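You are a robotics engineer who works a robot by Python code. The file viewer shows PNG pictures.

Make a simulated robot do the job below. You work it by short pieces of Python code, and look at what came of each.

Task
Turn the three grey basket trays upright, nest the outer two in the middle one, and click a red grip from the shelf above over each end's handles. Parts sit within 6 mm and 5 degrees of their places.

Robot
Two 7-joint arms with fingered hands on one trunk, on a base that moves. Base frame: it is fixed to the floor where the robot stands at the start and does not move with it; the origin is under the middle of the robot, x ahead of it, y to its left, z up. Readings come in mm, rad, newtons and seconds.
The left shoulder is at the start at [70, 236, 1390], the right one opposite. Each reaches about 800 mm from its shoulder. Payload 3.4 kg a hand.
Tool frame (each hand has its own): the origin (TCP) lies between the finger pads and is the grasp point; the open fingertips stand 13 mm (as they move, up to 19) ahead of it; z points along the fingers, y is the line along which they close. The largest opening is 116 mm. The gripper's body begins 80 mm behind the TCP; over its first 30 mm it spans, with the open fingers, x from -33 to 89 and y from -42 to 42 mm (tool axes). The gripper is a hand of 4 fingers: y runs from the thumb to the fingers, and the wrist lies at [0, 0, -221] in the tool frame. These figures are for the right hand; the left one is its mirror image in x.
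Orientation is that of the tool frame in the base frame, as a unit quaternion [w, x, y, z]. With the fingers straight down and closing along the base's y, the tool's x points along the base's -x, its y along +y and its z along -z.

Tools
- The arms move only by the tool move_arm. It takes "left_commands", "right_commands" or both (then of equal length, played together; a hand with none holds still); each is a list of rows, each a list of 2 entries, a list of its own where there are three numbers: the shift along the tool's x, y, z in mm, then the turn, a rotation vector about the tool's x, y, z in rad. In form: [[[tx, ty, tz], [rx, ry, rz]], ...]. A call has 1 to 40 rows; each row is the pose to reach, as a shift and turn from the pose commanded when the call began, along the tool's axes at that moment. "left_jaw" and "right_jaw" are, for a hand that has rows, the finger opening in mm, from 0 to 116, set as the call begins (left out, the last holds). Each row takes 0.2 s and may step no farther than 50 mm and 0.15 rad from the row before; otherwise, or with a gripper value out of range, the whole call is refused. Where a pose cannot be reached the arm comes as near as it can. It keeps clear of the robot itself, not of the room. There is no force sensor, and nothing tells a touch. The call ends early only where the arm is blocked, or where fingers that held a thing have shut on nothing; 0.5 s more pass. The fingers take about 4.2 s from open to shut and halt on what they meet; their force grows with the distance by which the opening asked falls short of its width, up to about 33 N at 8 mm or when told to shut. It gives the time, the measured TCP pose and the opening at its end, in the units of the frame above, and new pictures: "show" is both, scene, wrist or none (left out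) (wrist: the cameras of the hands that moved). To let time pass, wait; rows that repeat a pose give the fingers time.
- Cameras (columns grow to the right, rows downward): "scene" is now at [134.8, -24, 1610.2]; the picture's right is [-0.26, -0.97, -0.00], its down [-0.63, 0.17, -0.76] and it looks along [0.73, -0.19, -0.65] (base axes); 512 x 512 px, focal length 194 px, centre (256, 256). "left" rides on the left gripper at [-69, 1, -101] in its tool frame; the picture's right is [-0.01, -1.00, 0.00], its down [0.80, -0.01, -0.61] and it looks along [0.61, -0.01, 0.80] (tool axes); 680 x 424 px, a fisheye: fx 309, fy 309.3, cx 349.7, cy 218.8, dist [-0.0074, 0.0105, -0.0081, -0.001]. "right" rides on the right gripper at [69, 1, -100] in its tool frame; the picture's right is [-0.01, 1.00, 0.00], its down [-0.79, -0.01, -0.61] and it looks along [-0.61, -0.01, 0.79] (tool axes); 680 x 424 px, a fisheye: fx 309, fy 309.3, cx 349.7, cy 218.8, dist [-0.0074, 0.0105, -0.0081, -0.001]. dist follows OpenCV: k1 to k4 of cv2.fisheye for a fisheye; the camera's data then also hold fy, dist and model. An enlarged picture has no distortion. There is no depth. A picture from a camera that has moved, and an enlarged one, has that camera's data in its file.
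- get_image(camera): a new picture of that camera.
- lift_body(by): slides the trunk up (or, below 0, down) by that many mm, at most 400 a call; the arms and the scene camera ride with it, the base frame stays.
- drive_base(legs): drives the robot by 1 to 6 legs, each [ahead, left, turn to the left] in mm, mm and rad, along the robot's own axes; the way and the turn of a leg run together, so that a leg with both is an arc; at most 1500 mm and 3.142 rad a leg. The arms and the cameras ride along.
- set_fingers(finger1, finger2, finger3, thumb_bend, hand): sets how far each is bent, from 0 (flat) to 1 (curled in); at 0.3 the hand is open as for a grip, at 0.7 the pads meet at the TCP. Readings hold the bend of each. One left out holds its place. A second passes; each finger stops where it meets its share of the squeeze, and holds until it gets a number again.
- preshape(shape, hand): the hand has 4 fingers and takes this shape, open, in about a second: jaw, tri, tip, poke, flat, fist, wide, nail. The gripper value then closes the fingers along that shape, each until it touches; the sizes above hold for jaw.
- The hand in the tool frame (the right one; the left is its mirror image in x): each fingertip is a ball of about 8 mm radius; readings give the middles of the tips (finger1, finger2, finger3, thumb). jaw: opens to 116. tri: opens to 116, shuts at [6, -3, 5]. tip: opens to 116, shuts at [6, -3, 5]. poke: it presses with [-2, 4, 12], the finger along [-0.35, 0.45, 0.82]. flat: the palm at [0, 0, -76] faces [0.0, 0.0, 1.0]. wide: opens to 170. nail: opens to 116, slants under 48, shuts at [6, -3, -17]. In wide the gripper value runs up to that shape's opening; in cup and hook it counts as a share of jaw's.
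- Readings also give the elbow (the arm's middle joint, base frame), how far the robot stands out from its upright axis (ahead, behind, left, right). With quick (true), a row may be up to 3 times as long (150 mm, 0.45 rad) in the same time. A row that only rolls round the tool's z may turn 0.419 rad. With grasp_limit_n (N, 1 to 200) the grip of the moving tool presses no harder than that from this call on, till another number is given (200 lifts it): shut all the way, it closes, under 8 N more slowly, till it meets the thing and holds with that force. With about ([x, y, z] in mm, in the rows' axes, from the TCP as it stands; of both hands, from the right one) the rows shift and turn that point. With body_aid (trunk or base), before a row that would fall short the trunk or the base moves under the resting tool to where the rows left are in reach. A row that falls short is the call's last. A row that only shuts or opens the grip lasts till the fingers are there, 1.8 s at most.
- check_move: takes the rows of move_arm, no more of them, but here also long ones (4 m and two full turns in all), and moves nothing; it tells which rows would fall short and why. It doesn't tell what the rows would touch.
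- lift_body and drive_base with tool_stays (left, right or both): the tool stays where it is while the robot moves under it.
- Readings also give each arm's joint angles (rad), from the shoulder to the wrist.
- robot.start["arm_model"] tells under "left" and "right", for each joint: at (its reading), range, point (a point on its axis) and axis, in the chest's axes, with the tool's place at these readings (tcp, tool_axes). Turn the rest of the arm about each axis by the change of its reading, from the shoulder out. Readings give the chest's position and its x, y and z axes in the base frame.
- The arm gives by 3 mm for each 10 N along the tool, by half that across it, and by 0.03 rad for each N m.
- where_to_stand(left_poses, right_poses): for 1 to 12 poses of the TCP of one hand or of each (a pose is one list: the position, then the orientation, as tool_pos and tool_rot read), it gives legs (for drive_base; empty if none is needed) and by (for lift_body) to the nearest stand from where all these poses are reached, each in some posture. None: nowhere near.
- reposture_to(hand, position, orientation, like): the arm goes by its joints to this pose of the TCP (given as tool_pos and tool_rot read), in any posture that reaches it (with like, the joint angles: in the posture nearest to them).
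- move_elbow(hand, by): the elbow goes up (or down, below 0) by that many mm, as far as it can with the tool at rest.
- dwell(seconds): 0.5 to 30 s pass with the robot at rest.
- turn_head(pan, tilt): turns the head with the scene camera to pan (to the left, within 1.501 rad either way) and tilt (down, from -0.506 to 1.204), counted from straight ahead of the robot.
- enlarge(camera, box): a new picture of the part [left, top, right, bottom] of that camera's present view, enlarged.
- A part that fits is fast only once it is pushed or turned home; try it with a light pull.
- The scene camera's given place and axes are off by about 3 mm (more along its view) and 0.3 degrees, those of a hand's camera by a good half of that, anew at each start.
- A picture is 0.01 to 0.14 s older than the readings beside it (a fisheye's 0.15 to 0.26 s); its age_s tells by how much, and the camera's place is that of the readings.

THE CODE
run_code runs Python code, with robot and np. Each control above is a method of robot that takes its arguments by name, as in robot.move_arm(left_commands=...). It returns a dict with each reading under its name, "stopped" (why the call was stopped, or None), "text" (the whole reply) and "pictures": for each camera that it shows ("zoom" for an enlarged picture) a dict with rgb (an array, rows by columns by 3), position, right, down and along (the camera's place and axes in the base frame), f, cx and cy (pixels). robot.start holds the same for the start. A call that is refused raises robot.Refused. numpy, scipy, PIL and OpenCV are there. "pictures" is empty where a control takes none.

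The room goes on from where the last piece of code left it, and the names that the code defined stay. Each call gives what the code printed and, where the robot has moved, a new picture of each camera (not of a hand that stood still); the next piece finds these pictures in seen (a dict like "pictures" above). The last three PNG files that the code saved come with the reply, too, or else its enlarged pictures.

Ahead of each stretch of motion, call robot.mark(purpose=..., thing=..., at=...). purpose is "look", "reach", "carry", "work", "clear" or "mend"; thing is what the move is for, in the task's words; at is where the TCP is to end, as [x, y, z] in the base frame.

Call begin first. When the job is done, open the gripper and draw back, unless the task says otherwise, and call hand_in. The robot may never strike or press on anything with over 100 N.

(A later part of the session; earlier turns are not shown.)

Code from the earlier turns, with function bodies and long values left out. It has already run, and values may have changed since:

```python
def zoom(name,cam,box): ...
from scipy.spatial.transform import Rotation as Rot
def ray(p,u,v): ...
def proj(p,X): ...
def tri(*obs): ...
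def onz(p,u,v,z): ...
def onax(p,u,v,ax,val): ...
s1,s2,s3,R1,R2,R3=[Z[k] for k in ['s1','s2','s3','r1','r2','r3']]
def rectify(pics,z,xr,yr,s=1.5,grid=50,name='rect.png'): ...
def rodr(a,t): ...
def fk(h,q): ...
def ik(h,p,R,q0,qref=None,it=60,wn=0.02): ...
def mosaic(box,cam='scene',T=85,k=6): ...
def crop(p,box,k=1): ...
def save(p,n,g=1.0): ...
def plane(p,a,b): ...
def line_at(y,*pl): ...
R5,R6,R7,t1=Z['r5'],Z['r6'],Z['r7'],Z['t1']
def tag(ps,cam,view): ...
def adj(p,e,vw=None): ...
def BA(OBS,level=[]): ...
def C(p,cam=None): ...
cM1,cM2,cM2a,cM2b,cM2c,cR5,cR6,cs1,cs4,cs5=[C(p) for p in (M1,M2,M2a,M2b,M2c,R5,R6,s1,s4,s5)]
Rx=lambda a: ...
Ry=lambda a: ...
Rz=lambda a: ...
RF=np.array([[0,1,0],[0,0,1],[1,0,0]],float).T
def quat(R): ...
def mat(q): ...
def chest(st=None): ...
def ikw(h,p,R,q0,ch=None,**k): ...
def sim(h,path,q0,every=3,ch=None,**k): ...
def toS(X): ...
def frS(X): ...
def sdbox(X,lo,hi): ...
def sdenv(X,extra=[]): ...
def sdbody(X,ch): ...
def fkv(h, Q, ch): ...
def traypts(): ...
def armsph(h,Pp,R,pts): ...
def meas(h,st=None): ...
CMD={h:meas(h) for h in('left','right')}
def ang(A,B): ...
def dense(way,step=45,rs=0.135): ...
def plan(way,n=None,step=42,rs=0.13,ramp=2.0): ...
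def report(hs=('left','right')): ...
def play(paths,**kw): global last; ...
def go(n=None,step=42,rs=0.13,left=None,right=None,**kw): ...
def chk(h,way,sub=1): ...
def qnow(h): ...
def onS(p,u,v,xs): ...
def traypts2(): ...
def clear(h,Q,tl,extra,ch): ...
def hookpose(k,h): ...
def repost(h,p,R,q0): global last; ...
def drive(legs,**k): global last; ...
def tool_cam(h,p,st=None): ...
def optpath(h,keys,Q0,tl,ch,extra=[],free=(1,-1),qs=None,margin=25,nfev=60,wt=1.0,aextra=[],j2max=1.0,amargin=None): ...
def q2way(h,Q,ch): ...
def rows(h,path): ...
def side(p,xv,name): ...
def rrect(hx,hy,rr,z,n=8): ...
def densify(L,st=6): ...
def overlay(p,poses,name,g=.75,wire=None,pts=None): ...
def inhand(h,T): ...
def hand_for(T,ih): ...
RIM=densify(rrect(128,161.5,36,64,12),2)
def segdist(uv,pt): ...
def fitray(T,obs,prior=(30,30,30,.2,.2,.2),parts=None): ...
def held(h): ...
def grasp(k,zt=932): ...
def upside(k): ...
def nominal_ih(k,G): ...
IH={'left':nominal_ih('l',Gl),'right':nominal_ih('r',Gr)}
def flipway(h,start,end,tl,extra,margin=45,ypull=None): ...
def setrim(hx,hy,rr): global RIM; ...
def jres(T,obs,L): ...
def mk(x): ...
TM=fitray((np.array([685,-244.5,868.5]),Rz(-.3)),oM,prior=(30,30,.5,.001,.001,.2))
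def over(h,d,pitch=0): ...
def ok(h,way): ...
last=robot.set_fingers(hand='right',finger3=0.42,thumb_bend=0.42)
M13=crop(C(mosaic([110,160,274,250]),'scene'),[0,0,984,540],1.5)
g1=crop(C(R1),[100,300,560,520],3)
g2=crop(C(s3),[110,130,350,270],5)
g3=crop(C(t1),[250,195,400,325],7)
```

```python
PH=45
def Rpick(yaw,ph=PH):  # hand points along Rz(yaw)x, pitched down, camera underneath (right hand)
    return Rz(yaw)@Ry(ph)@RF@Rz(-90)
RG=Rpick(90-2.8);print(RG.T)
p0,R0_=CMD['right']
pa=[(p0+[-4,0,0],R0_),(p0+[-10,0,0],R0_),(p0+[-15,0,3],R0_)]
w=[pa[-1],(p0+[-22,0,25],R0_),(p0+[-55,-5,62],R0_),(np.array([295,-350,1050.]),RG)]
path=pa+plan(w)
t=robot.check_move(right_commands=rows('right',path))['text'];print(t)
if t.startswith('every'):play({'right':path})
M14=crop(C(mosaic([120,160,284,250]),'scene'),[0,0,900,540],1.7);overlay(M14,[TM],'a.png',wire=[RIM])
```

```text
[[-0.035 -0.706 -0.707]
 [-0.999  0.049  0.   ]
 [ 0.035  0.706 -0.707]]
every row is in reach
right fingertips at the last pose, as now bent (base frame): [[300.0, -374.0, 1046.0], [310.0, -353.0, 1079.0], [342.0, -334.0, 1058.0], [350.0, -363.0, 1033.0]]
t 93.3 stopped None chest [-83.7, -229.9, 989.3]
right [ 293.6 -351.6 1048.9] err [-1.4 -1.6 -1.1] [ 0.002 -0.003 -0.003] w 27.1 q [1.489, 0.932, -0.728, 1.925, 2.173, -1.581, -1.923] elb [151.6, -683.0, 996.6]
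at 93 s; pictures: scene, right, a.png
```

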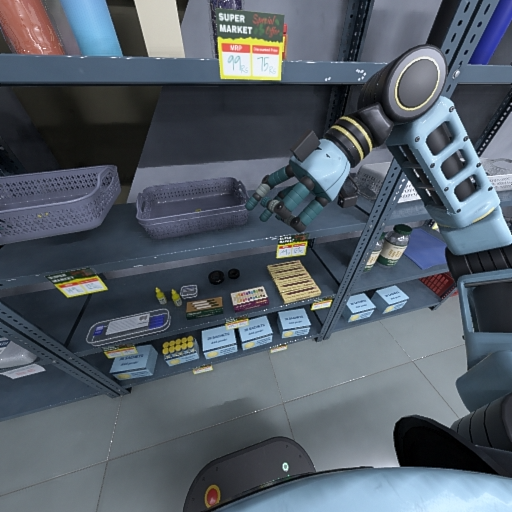

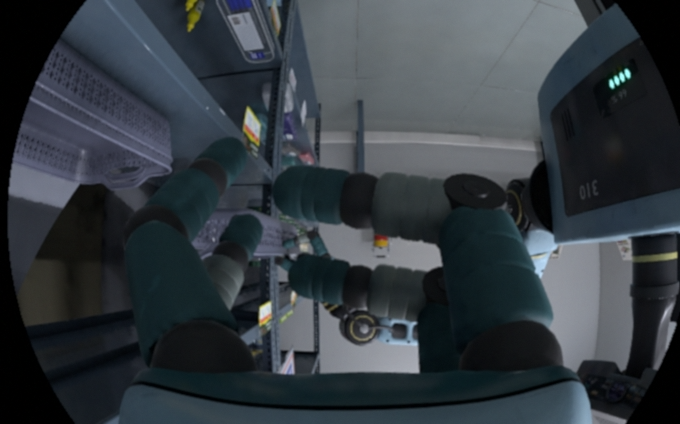

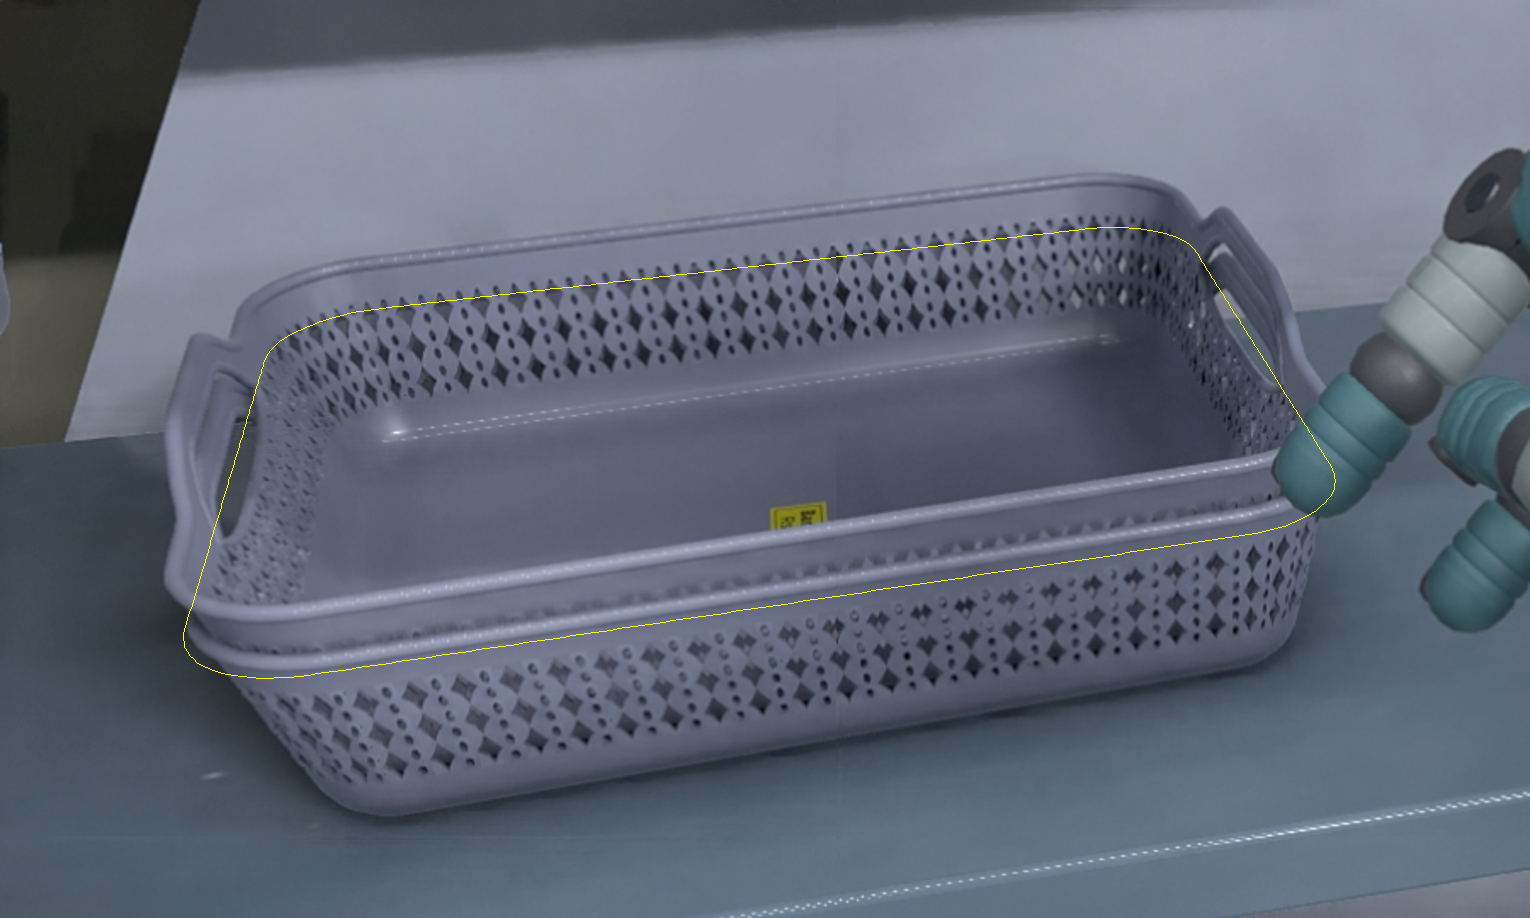

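```python
T1=fitray(TM,[(M14,'near',[(290,665),(500,634),(800,588),(1100,541),(1260,517),(192,630),(225,658)],2.5)],prior=(30,30,.3,.001,.001,.2))
T2=fitray((T1[0]+[0,0,17],T1[1]),[(M14,'near',[(280,613),(500,582),(800,536),(1100,490),(1260,466),(174,577),(205,605)],2.5),(M14,'far',[(350,266),(600,238),(900,203),(1100,180),(1160,186),(285,283),(243,315)],2.5)],prior=(1,1,30,.1,.1,.1))
print(T2[0]-T1[0])
z=C(zoom('n1','right',[0,60,190,230]),'right');overlay(z,[T1,T2],'a.png',wire=[RIM])
```

```text
c [ 694.4 -243.3  868.2] rpy [0.  0.  0.6] res [ 0.1  0.   0.1 -0.3  0.2  0.1 -0.2]
c [ 694.3 -243.8  883.2] rpy [0.1 0.3 1.3] res [-0.2  0.3  0.2  0.1  0.4  0.1 -0.8 -0.3 -0.7 -0.4  0.3  1.1 -0.2  0.5]
[-0.124 -0.407 15.046]
n1 0.51 times; it has an f, cx and cy of its own (680, 680, 3) {'position': array([ 286.8, -471.5, 1071.4]), 'right': array([-0.999,  0.055,  0.004]), 'down': array([0.011, 0.13 , 0.992]), 'along': array([ 0.054,  0.99 , -0.13 ]), 'f': 158.5, 'cx': 339.9, 'cy': 339.9, 'age_s': 0.238}
at 93 s; pictures: a.png
```

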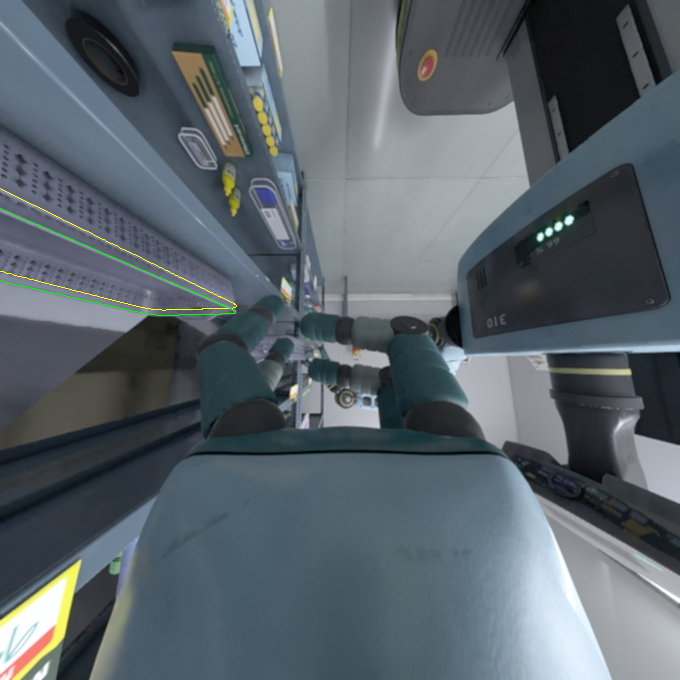

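```python
TM=(np.array([694.3,-243.6,883.2]),Rz(1.0))
robot.mark(purpose='carry',thing='left grey basket tray into the stack',at=over('left',[0,0,26])[0].round().tolist())
drive([[105,-135,0]])
T=held('left');print(T[0]-TM[0],Rot.from_matrix(T[1]).as_euler('xyz',degrees=True))
chk('left',[over('left',[-5,16,104]),over('left',[0,0,78]),over('left',[0,0,26],4)])
M15=crop(C(mosaic([0,150,270,290]),'scene'),[0,0,1620,840],1);overlay(M15,[T,TM],'a.png',wire=[RIM])
```

```text
t 95.6 stopped None chest [18.4, -369.7, 990.1]
left [ 534.8  -44.8 1018.9] err [0. 0. 0.] [0. 0. 0.] w 12.9 q [0.12, 2.557, 0.012, 1.895, -0.731, 0.81, 0.246] elb [101.8, 12.2, 1218.5]
right [ 394.1 -490.9 1049.3] err [0. 0. 0.] [0. 0. 0.] w 27.1 q [1.489, 0.932, -0.73, 1.927, 2.171, -1.58, -1.922] elb [250.9, -825.4, 995.0]
[17.8, -367.6, -0.041]
[-32.345 198.593 110.77 ] [-1.36   2.254  1.142]
9 every row is in reach
left fingertips at the last pose, as now bent (base frame): [[568.0, -226.0, 961.0], [567.0, -264.0, 964.0], [588.0, -264.0, 944.0], [587.0, -226.0, 942.0]]
at 96 s; pictures: scene, right, left, a.png
```

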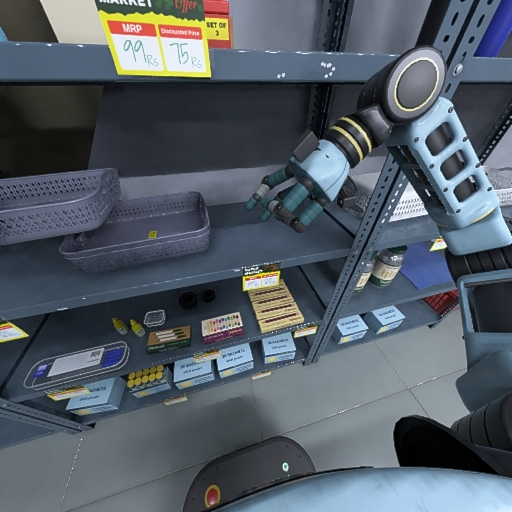

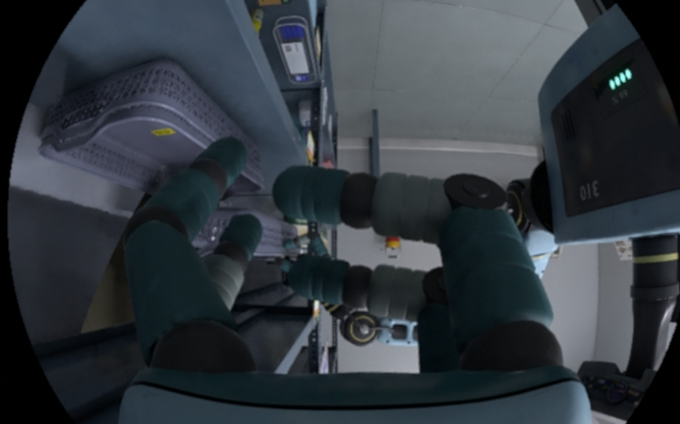

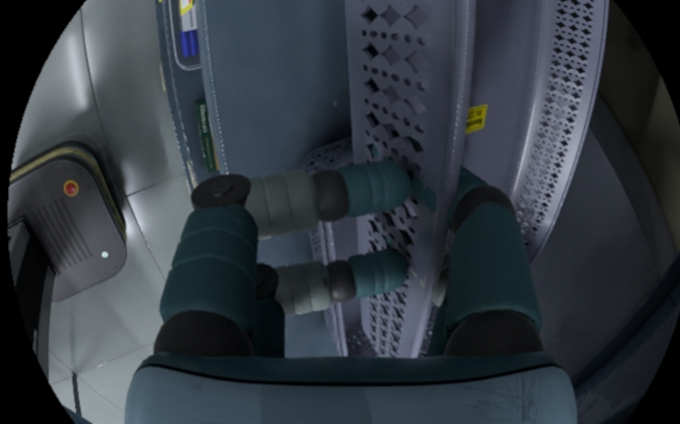

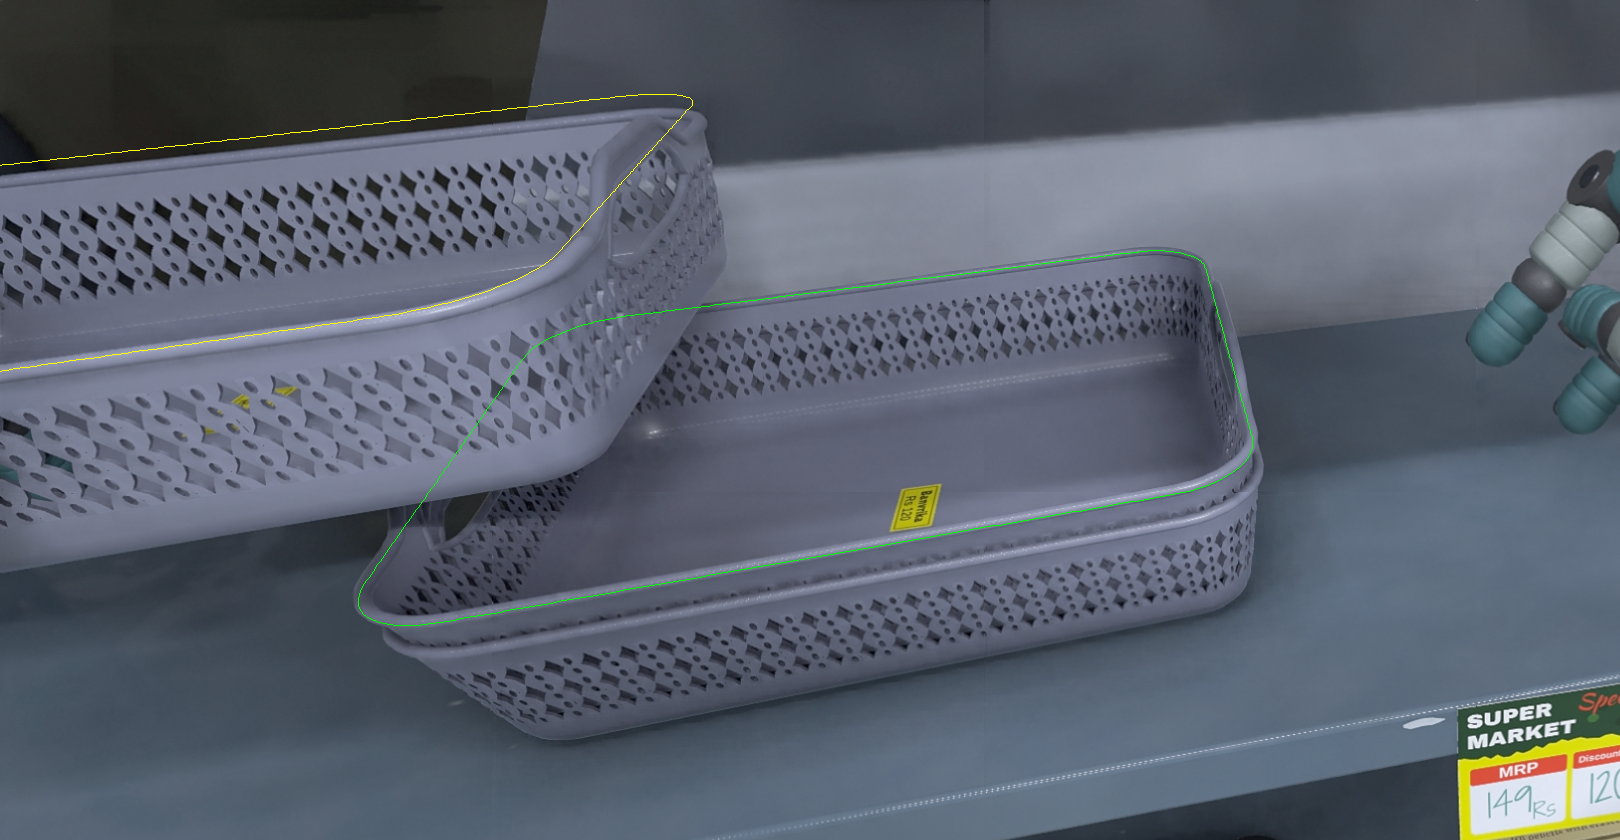

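```python
Lp15=crop(seen['left'],[180,0,680,424],2)
T=fitray(held('left'),[(M15,'near',[(10,376),(200,347),(380,320),(480,299),(550,270),(588,235)],2),(M15,'far',[(10,180),(250,154),(500,128),(650,112),(700,120)],1.5),(Lp15,'near',[(570,20),(563,200),(543,380)],8)],prior=(4,4,5,.05,.05,.05))
IH['left']=inhand('left',T);print((np.array(last['left_fingertips'])-IH['left'][0])@IH['left'][1])
TM=(TM[0]+[1,0,0],TM[1])
go(left=[over('left',[-6,16,106]),over('left',[-1,1,78])],step=35)
Lp16=crop(robot.get_image(camera='left')['pictures']['left'],[180,0,680,424],2)
M16=crop(C(mosaic([20,140,240,280]),'scene'),[0,0,1320,840],1)
overlay(M16,[held('left'),TM],'a.png',wire=[RIM]);overlay(Lp16,[held('left'),TM],'b.png',.6,wire=[RIM])
Rp16=crop(C(robot.get_image(camera='right')['pictures']['right'],'right'),[20,30,300,280],3);overlay(Rp16,[held('left'),TM],'c.png',.6,wire=[RIM])
```

```text
c [665.1 -43.2 989.2] rpy [-1.1  3.4  0.9] res [ 1.6  0.2 -0.9 -0.4 -0.2  0.3  0.2  0.3 -0.4 -0.2 -0.1 -0.  -0.5 -0.7]
[[-133.194   19.058   43.9  ]
 [-134.669  -19.596   46.636]
 [-112.593  -20.18    29.302]
 [-112.242   18.424   27.457]]
t 97.8 stopped None chest [18.4, -371.7, 988.4]
left [ 560.9 -247.3  983.6] err [-1.6 -2.5  0.5] [-0.002  0.002  0.004] w 13.0 q [-0.489, 2.552, 0.864, 1.915, -1.396, 1.04, 1.143] elb [227.8, -8.4, 1190.4]
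at 98 s; pictures: scene, left, a.png, b.png, c.png
```

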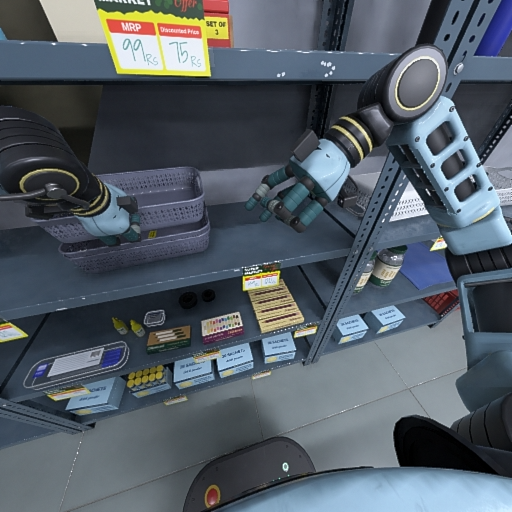

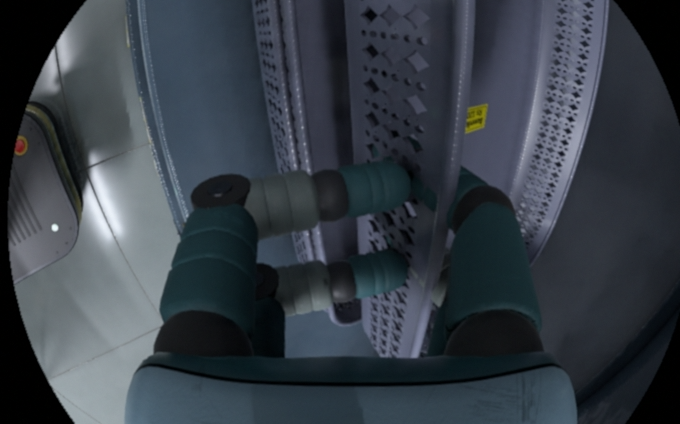

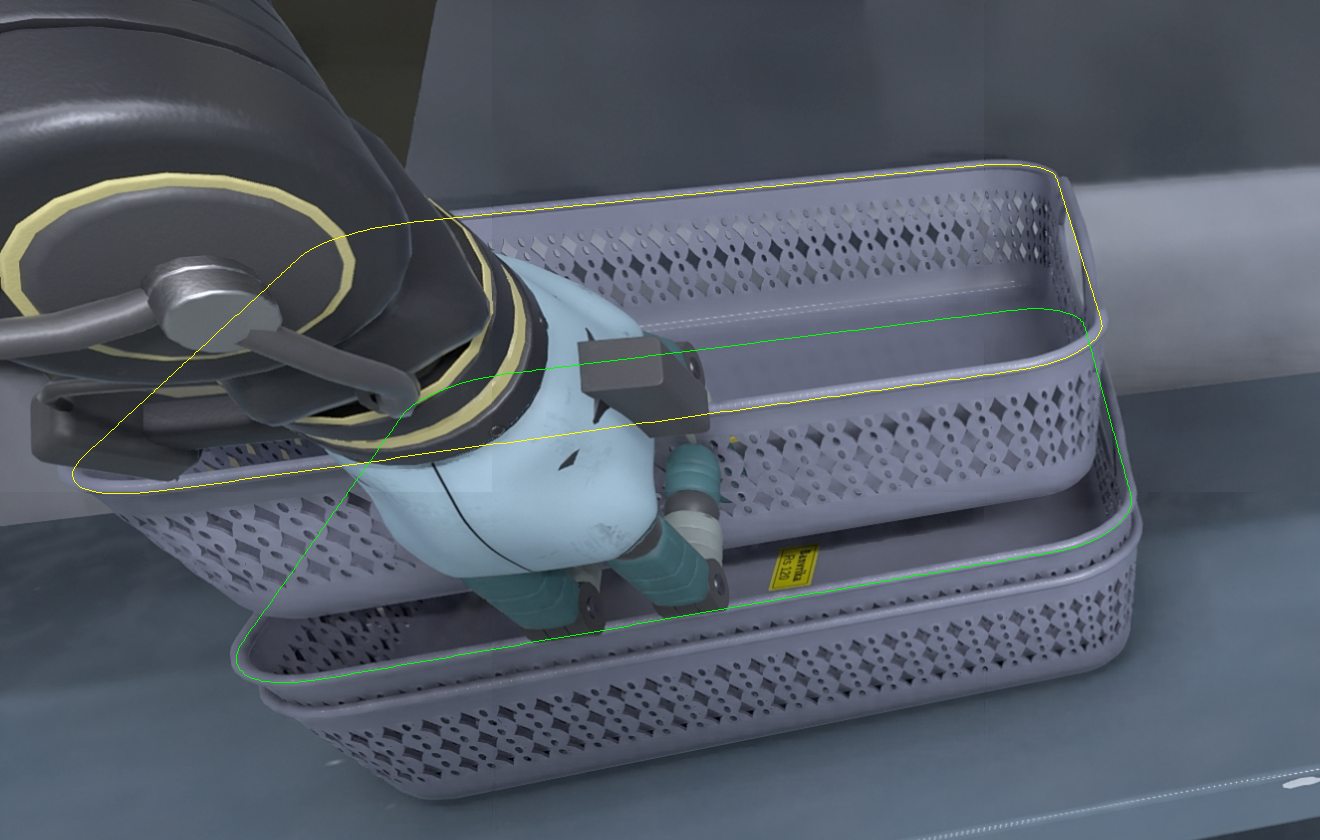

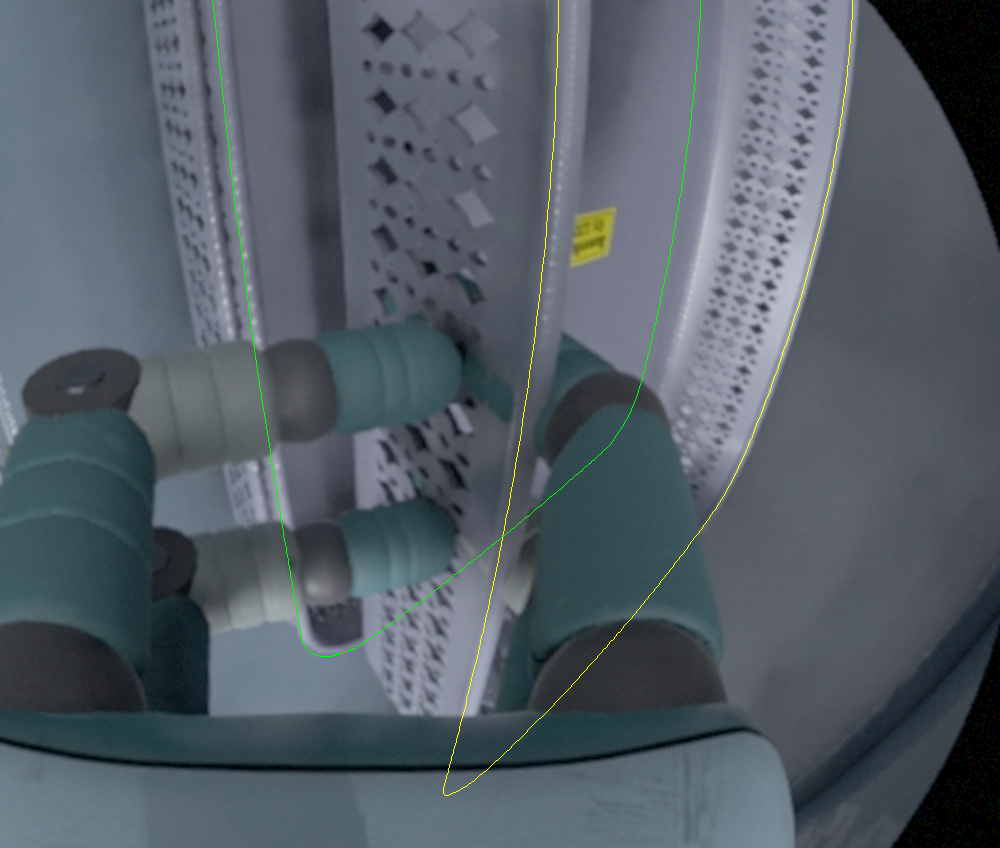

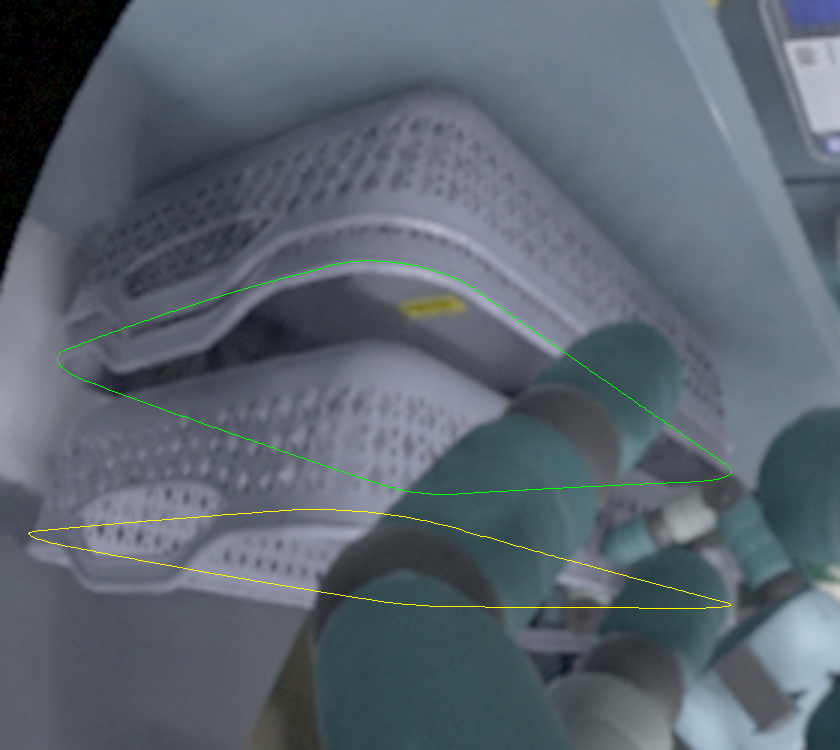

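```python
T=fitray(held('left'),[(M16,'near',[(110,488),(200,479),(300,463),(730,403),(850,386),(1000,364),(1070,348),(1102,318),(68,470)],2),(M16,'far',[(480,211),(700,189),(980,163),(1045,168)],1.5),(Lp16,'near',[(571,20),(563,200),(543,380)],8),(Lp16,'far',[(853,50),(831,230),(775,400)],3),(Rp16,'near',[(290,528),(350,527)],2),(Rp16,'far',[(260,598),(310,603),(38,551)],2)])
IH['left']=inhand('left',T);print((np.array(last['left_fingertips'])-IH['left'][0])@IH['left'][1])
T2=fitray(TM,[(M16,'near',[(290,679),(400,661),(800,593),(1000,560),(1090,539),(1132,498),(236,655)],2),(M15,'far',[(750,299),(950,274),(1130,252),(1195,256)],1.5),(Lp16,'near',[(220,20),(240,200),(284,500),(330,653)],4),(Rp16,'near',[(380,265),(470,292),(530,343),(310,275)],2)],prior=(9,9,9,.01,.01,.05))
print(T[0]-T2[0])
```

```text
c [ 689.  -246.4  965.4] rpy [-0.3  0.3  1.2] res [-0.1  0.2 -0.6  0.1  0.2 -0.1  0.1 -1.2 -2.2 -0.6 -1.  -2.8 -4.   0.4  0.1 -0.1 -0.9  1.8  0.7 -1.3 -0.5  5.2  3.9  1.4]
[[-129.602   20.62    39.701]
 [-131.09   -18.045   42.284]
 [-108.971  -18.565   25.004]
 [-108.609   20.046   23.31 ]]
c [ 695.8 -243.6  883.9] rpy [0.  0.3 1.2] res [ 0.1 -0.2  0.7  1.7  0.9  0.3 -0.1  0.1 -0.  -0.5  0.2  0.3  0.3 -0.1 -1.   0.1  0.3 -3.6 -0.8]
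[-6.833 -2.812 81.416]
at 98 s; pictures: none, as the robot has not moved
```

```python
TM=(T2[0],Rz(1.2))
go(left=[over('left',[-1,1.5,56],1),over('left',[-2.5,1.5,28.5],3.5)],step=16)
T=held('left');print(T[0]-TM[0],Rot.from_matrix(T[1]).as_euler('xyz',degrees=True));print(last['left_fingertips'])
```

```text
t 99.4 stopped None chest [19.6, -370.8, 990.6]
left [ 566.9 -244.4  939.3] err [ 0.4 -1.4  1.4] [-0.002 -0.006 -0.003] w 13.0 q [-0.709, 2.471, 0.997, 1.934, -1.555, 1.121, 1.194] elb [263.4, 8.4, 1152.9]
[-1.916 -0.307 30.669] [-0.125  3.173  1.043]
[[-19.3, -11.7, -18.3], [19.3, -14.7, -20.5], [18.9, -20.8, 6.9], [-19.6, -17.5, 7.7]]
at 99 s; pictures: scene, left
```

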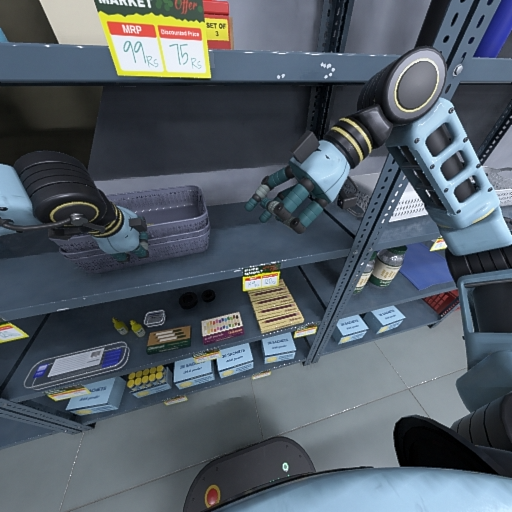

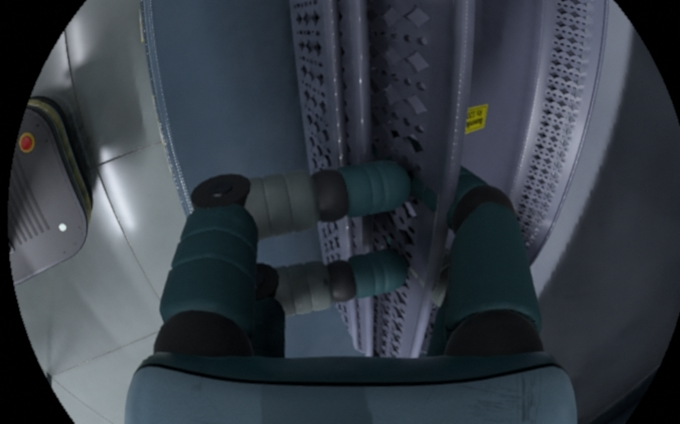

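```python
robot.mark(purpose='clear',thing='left grey basket tray',at=[385,-90,1050])
last=robot.set_fingers(hand='left',finger3=0.42,thumb_bend=0.42);print(last['left_fingertips']);report(['left'])
p0,R0_=CMD['left']
pa=[(p0+[-4,0,0],R0_),(p0+[-10,0,0],R0_),(p0+[-15,0,3],R0_)]
path=pa+plan([pa[-1],(p0+[-22,0,25],R0_),(p0+[-55,8,60],R0_),(np.array([385,-90,1050.]),R0_)])
t=robot.check_move(left_commands=rows('left',path))['text'];print(t)
save(robot.get_image(camera='left')['pictures']['left'],'b.png')
if t.startswith('every'):play({'left':path})
M17=crop(C(mosaic([50,170,220,285]),'scene'),[0,0,1020,690],1.5);overlay(M17,[TM],'a.png',wire=[RIM])
Rp17=C(zoom('n2','right',[60,60,200,190]),'right');Rp17=crop(C(robot.get_image(camera='right')['pictures']['right'],'right'),[20,40,270,220],4);overlay(Rp17,[TM],'c.png',.6,wire=[RIM])
```

```text
[[-18.9, -15.2, -23.3], [19.2, -17.7, -21.7], [18.7, -49.2, 5.7], [-18.7, -53.9, 5.6]]
t 100.7 stopped None chest [19.3, -370.9, 990.6]
left [ 566.4 -244.5  939. ] err [-0.1 -1.5  1.1] [-0.     0.     0.001] w 33.0 q [-0.709, 2.475, 0.997, 1.932, -1.55, 1.122, 1.192] elb [262.0, 9.3, 1151.5]
every row is in reach
left fingertips at the last pose, as now bent (base frame): [[384.0, -72.0, 1078.0], [384.0, -110.0, 1077.0], [427.0, -112.0, 1074.0], [432.0, -74.0, 1078.0]]
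t 103.7 stopped None chest [18.9, -369.6, 988.1]
left [ 383.1  -89.4 1050.2] err [-1.9  0.6  0.2] [-0.002 -0.001  0.001] w 27.2 q [-0.131, 1.726, 1.115, 2.297, -1.262, 1.761, 0.864] elb [127.6, 127.5, 1052.1]
n2 1.99 times; it has an f, cx and cy of its own (680, 680, 3) {'position': array([ 388.4, -610.9, 1070.7]), 'right': array([-0.999,  0.056,  0.003]), 'down': array([0.01 , 0.129, 0.992]), 'along': array([ 0.055,  0.99 , -0.13 ]), 'f': 614.5, 'cx': 1004.9, 'cy': 646.2, 'age_s': 0.244}
at 104 s; pictures: scene, left, b.png, a.png, c.png
```

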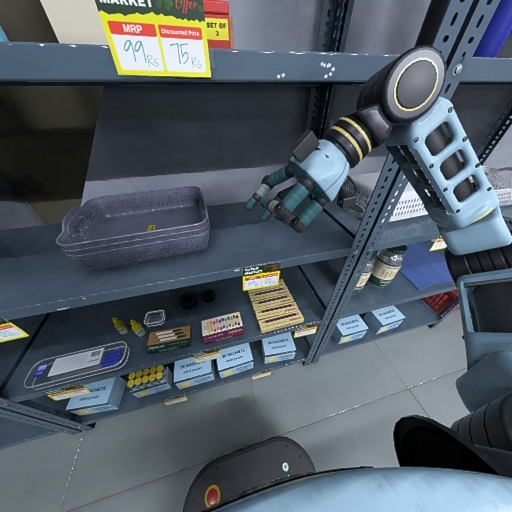

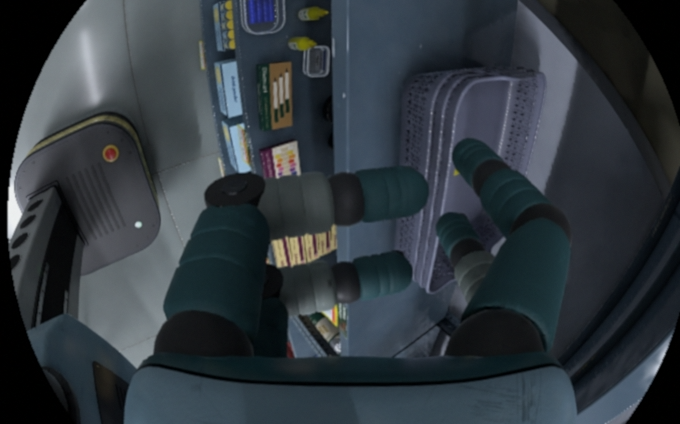

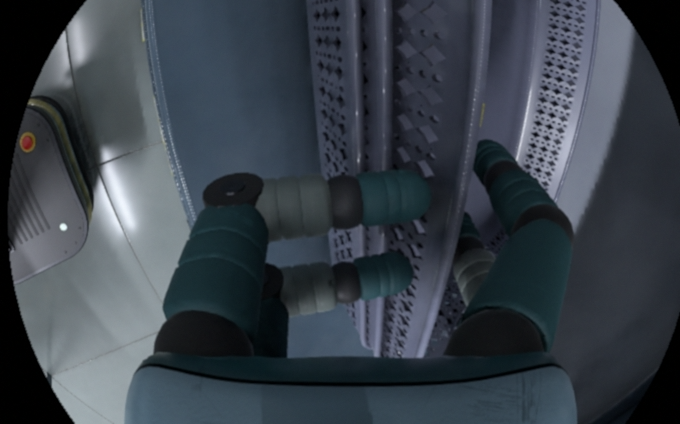

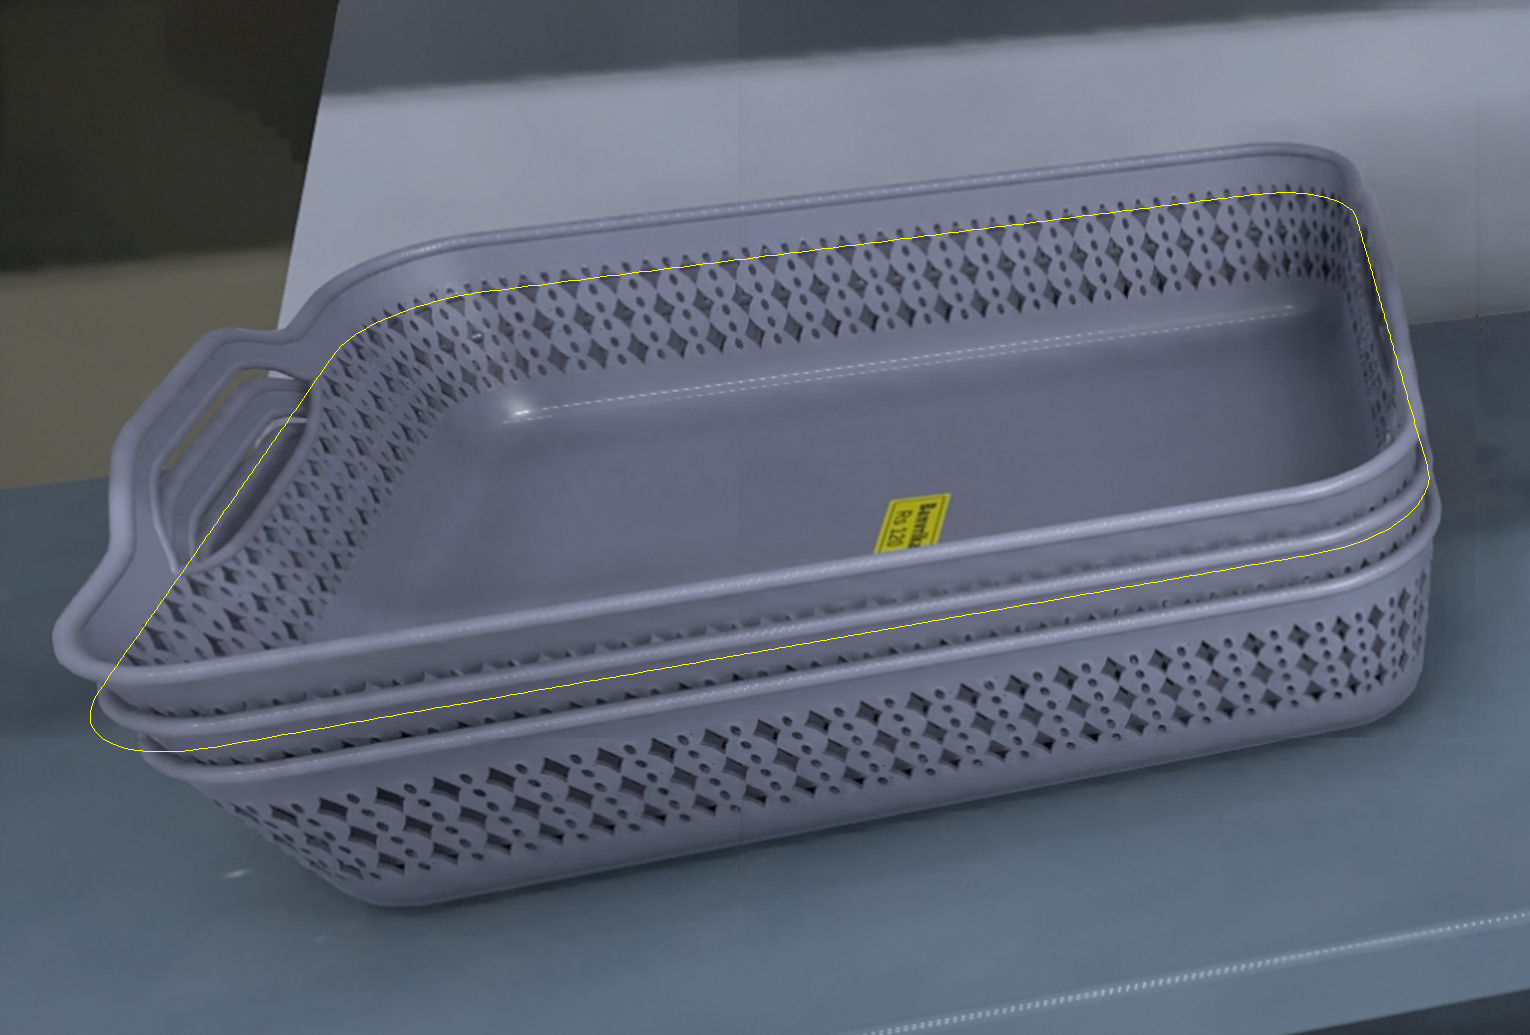

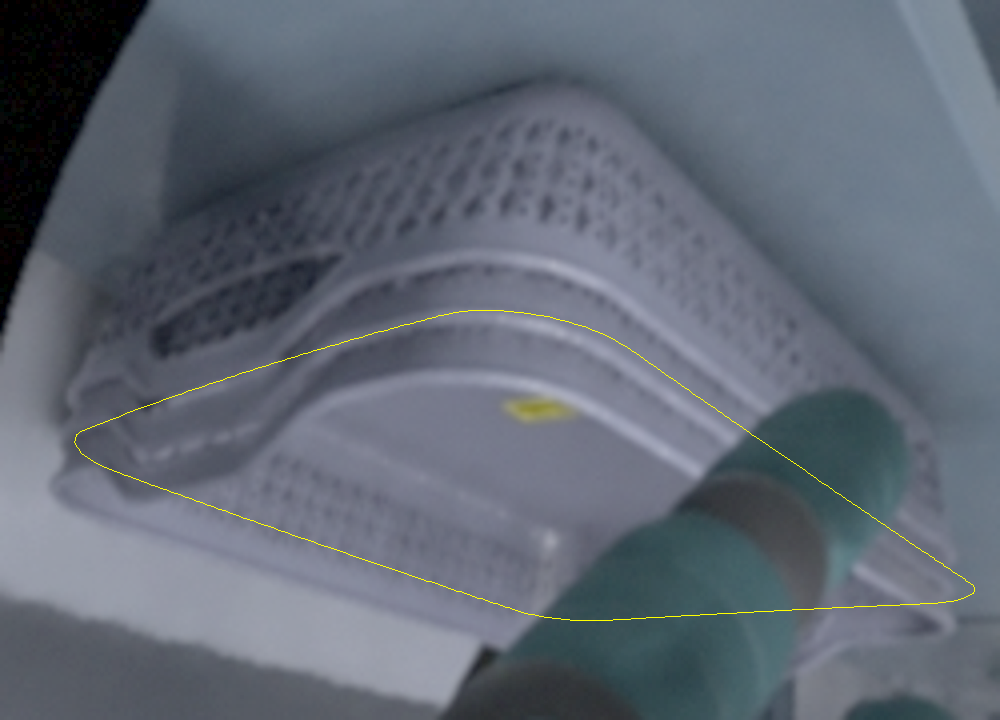

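```python
Lp17=crop(robot.get_image(camera='left')['pictures']['left'],[380,50,580,310],4)
T1=fitray((TM[0]+[8,0,-15],TM[1]),[(M17,'near',[(225,776),(400,746),(800,678),(1100,627),(1350,583),(1410,556),(1434,515),(160,763)],2.5),(Rp17,'near',[(400,265),(500,256),(600,285),(700,365)],3)],prior=(30,30,5,.003,.003,.2))
T2=fitray((T1[0]+[0,0,15],T1[1]),[(M17,'near',[(185,728),(400,691),(800,625),(1100,577),(1340,536),(1400,508),(115,712)],2.5),(Rp17,'near',[(400,326),(490,316),(600,352),(700,425)],3)],prior=(1,1,30,.02,.02,.01))
T3=fitray((T1[0]+[0,0,30],T1[1]),[(M17,'near',[(140,677),(400,636),(800,572),(1100,524),(1320,488),(1390,458),(1414,428),(62,640),(85,670)],2.5),(M17,'far',[(470,241),(800,201),(1100,167),(1280,148),(1340,159),(370,269),(315,308)],2.5),(Rp17,'near',[(380,387),(470,376),(570,399),(680,463)],3),(Rp17,'far',[(60,490),(200,549),(420,624)],3)],prior=(1,1,30,.1,.1,.01))
overlay(Lp17,[T1,T2,T3],'a.png',.7,wire=[RIM])
HW=[np.array([[-42,s*164.5,78.],[42,s*164.5,78.]]) for s in(-1,1)]
overlay(M17,[T3],'b.png',wire=[RIM]+HW);overlay(Rp17,[T3],'c.png',.6,wire=[RIM]+HW)
```

```text
c [ 705.1 -244.1  867.7] rpy [0.2 0.  0.8] res [ 0.2 -0.9 -0.3  0.2  0.5  1.  -0.3  0.7  1.3 -0.4 -0.1 -1.3]
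c [ 704.7 -244.   885.6] rpy [ 0.2 -0.5  1. ] res [ 0.8 -0.7 -0.2  0.7  1.   0.7  0.3 -0.2  0.  -0.7 -2. ]
c [ 704.3 -243.8  898.9] rpy [0.  0.2 0.7] res [ 0.3 -0.4 -0.2  0.   0.2  0.4  0.1  0.3  0.4 -0.5  0.1 -0.3 -0.3  0.3 -0.9 -0.  -0.1  0.3 -0.3 -0.4 -0.8  0.8  2.7]
at 104 s; pictures: a.png, b.png, c.png
```

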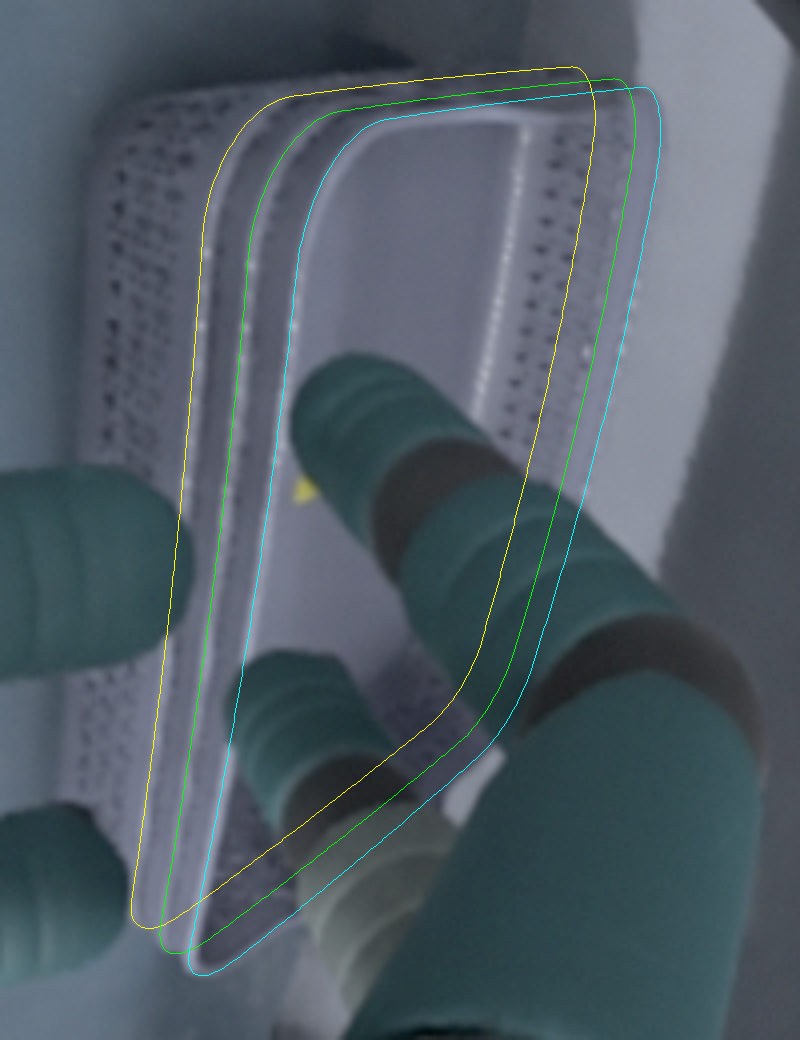

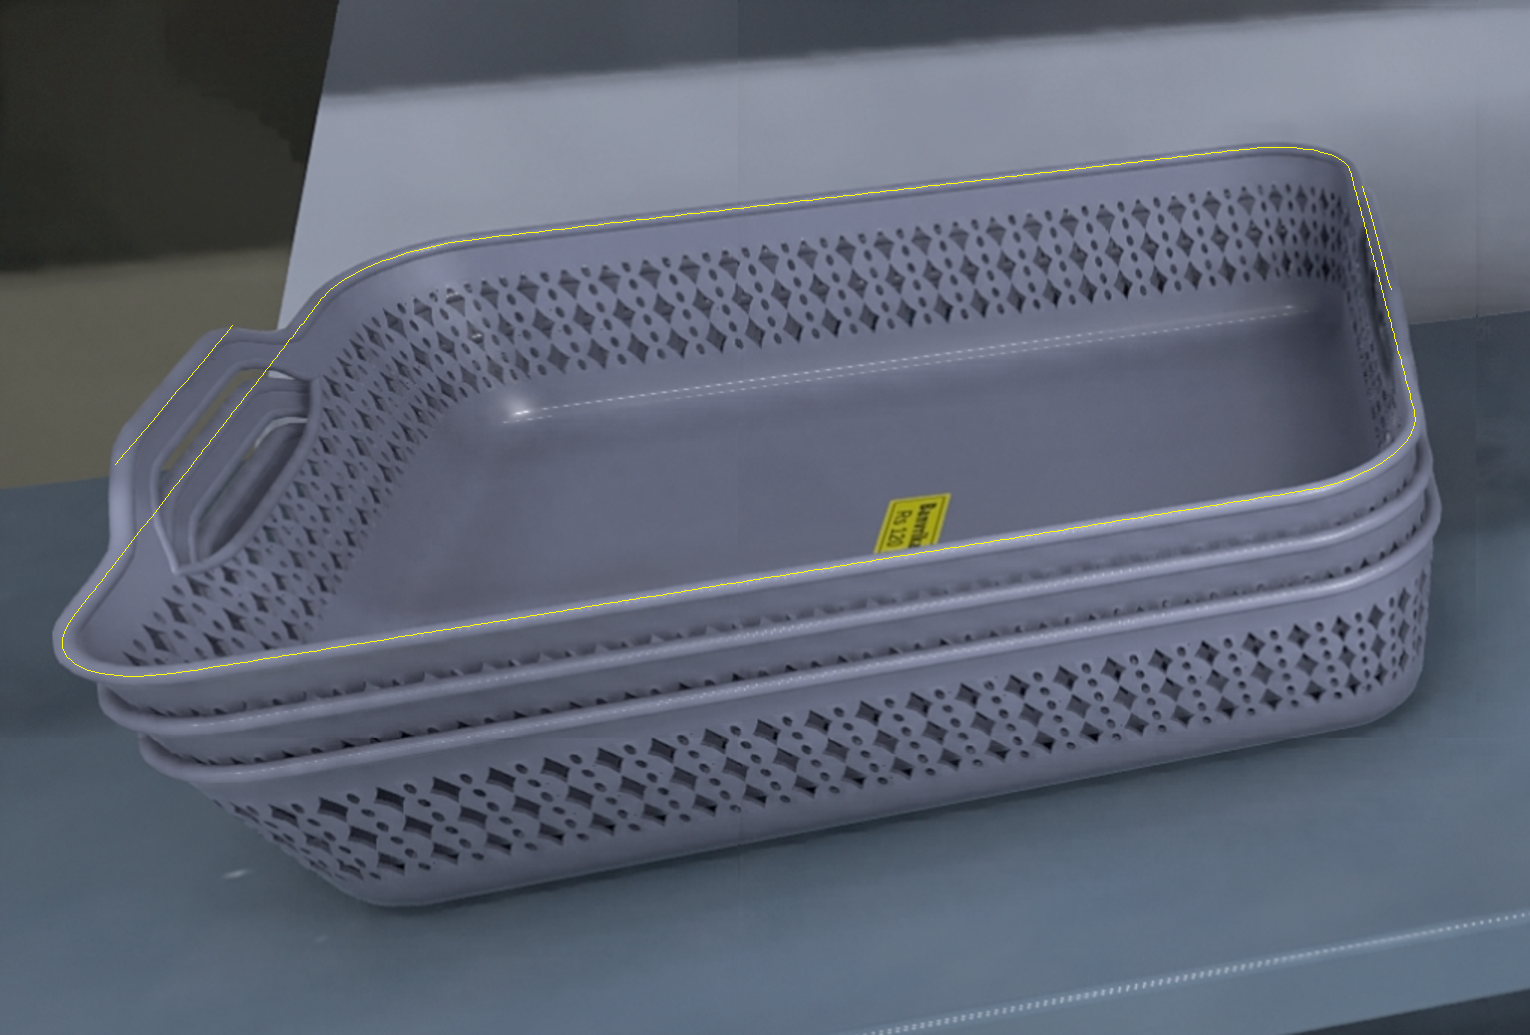

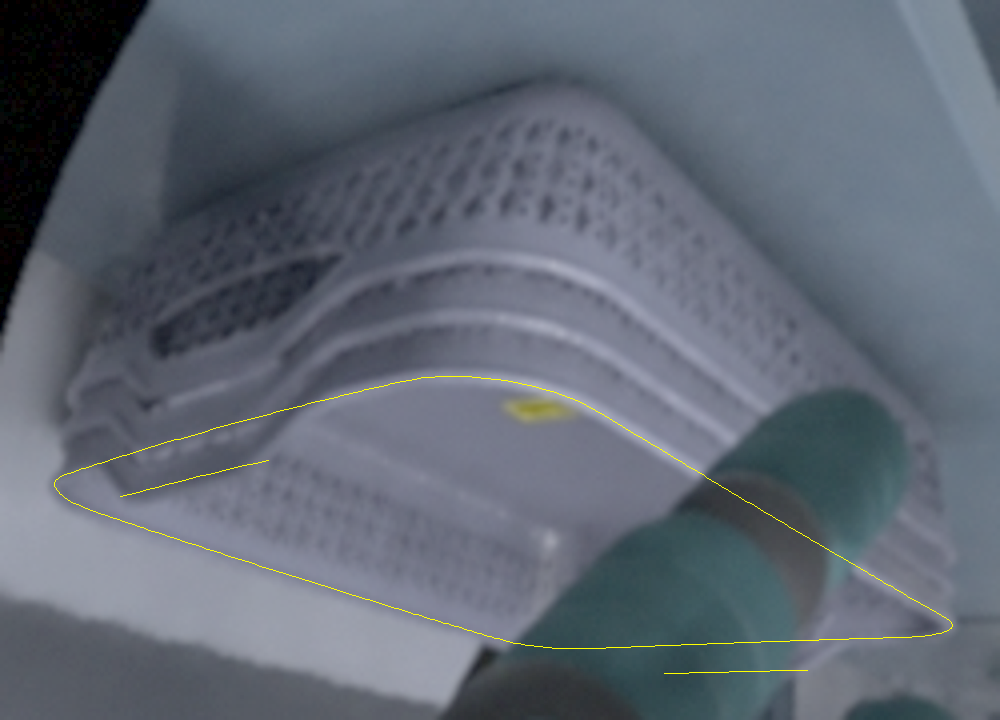

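```python
TS=(np.array([704.5,-244,899.]),Rz(0.8))
zz=crop(C(zoom('n3','scene',[170,175,250,255]),'scene'),[130,60,330,480],2.5);overlay(zz,[TS],'a.png',.7,wire=HW)
def lift(by):
    global last
    last=robot.lift_body(by=by)
    for h in CMD:CMD[h]=meas(h)
    report()
robot.mark(purpose='reach',thing='right red grip',at=[617,-478,1294])
lift(325)
M18=crop(C(mosaic([180,130,265,215]),'scene'),[0,0,510,510],2);save(M18,'b.png')
```

```text
n3 6.40 times; it has an f, cx and cy of its own (512, 512, 3) {'position': array([ 149.5, -396.7, 1209.9]), 'right': array([-0.294, -0.956,  0.001]), 'down': array([-0.622,  0.191, -0.759]), 'along': array([ 0.725, -0.224, -0.651]), 'f': 1240.4, 'cx': 550.4, 'cy': 518.4, 'age_s': 0.049}
t 108.3 stopped None chest [18.9, -369.4, 1312.6]
left [ 384.5  -89.6 1373.4] err [0. 0. 0.] [0. 0. 0.] w 27.2 q [-0.171, 1.721, 1.154, 2.299, -1.267, 1.768, 0.866] elb [128.0, 130.7, 1376.7]
right [ 394.2 -491.5 1372.4] err [0. 0. 0.] [0. 0. 0.] w 27.1 q [1.491, 0.934, -0.733, 1.927, 2.173, -1.578, -1.923] elb [248.9, -823.8, 1318.9]
at 108 s; pictures: scene, right, left, a.png, b.png
```

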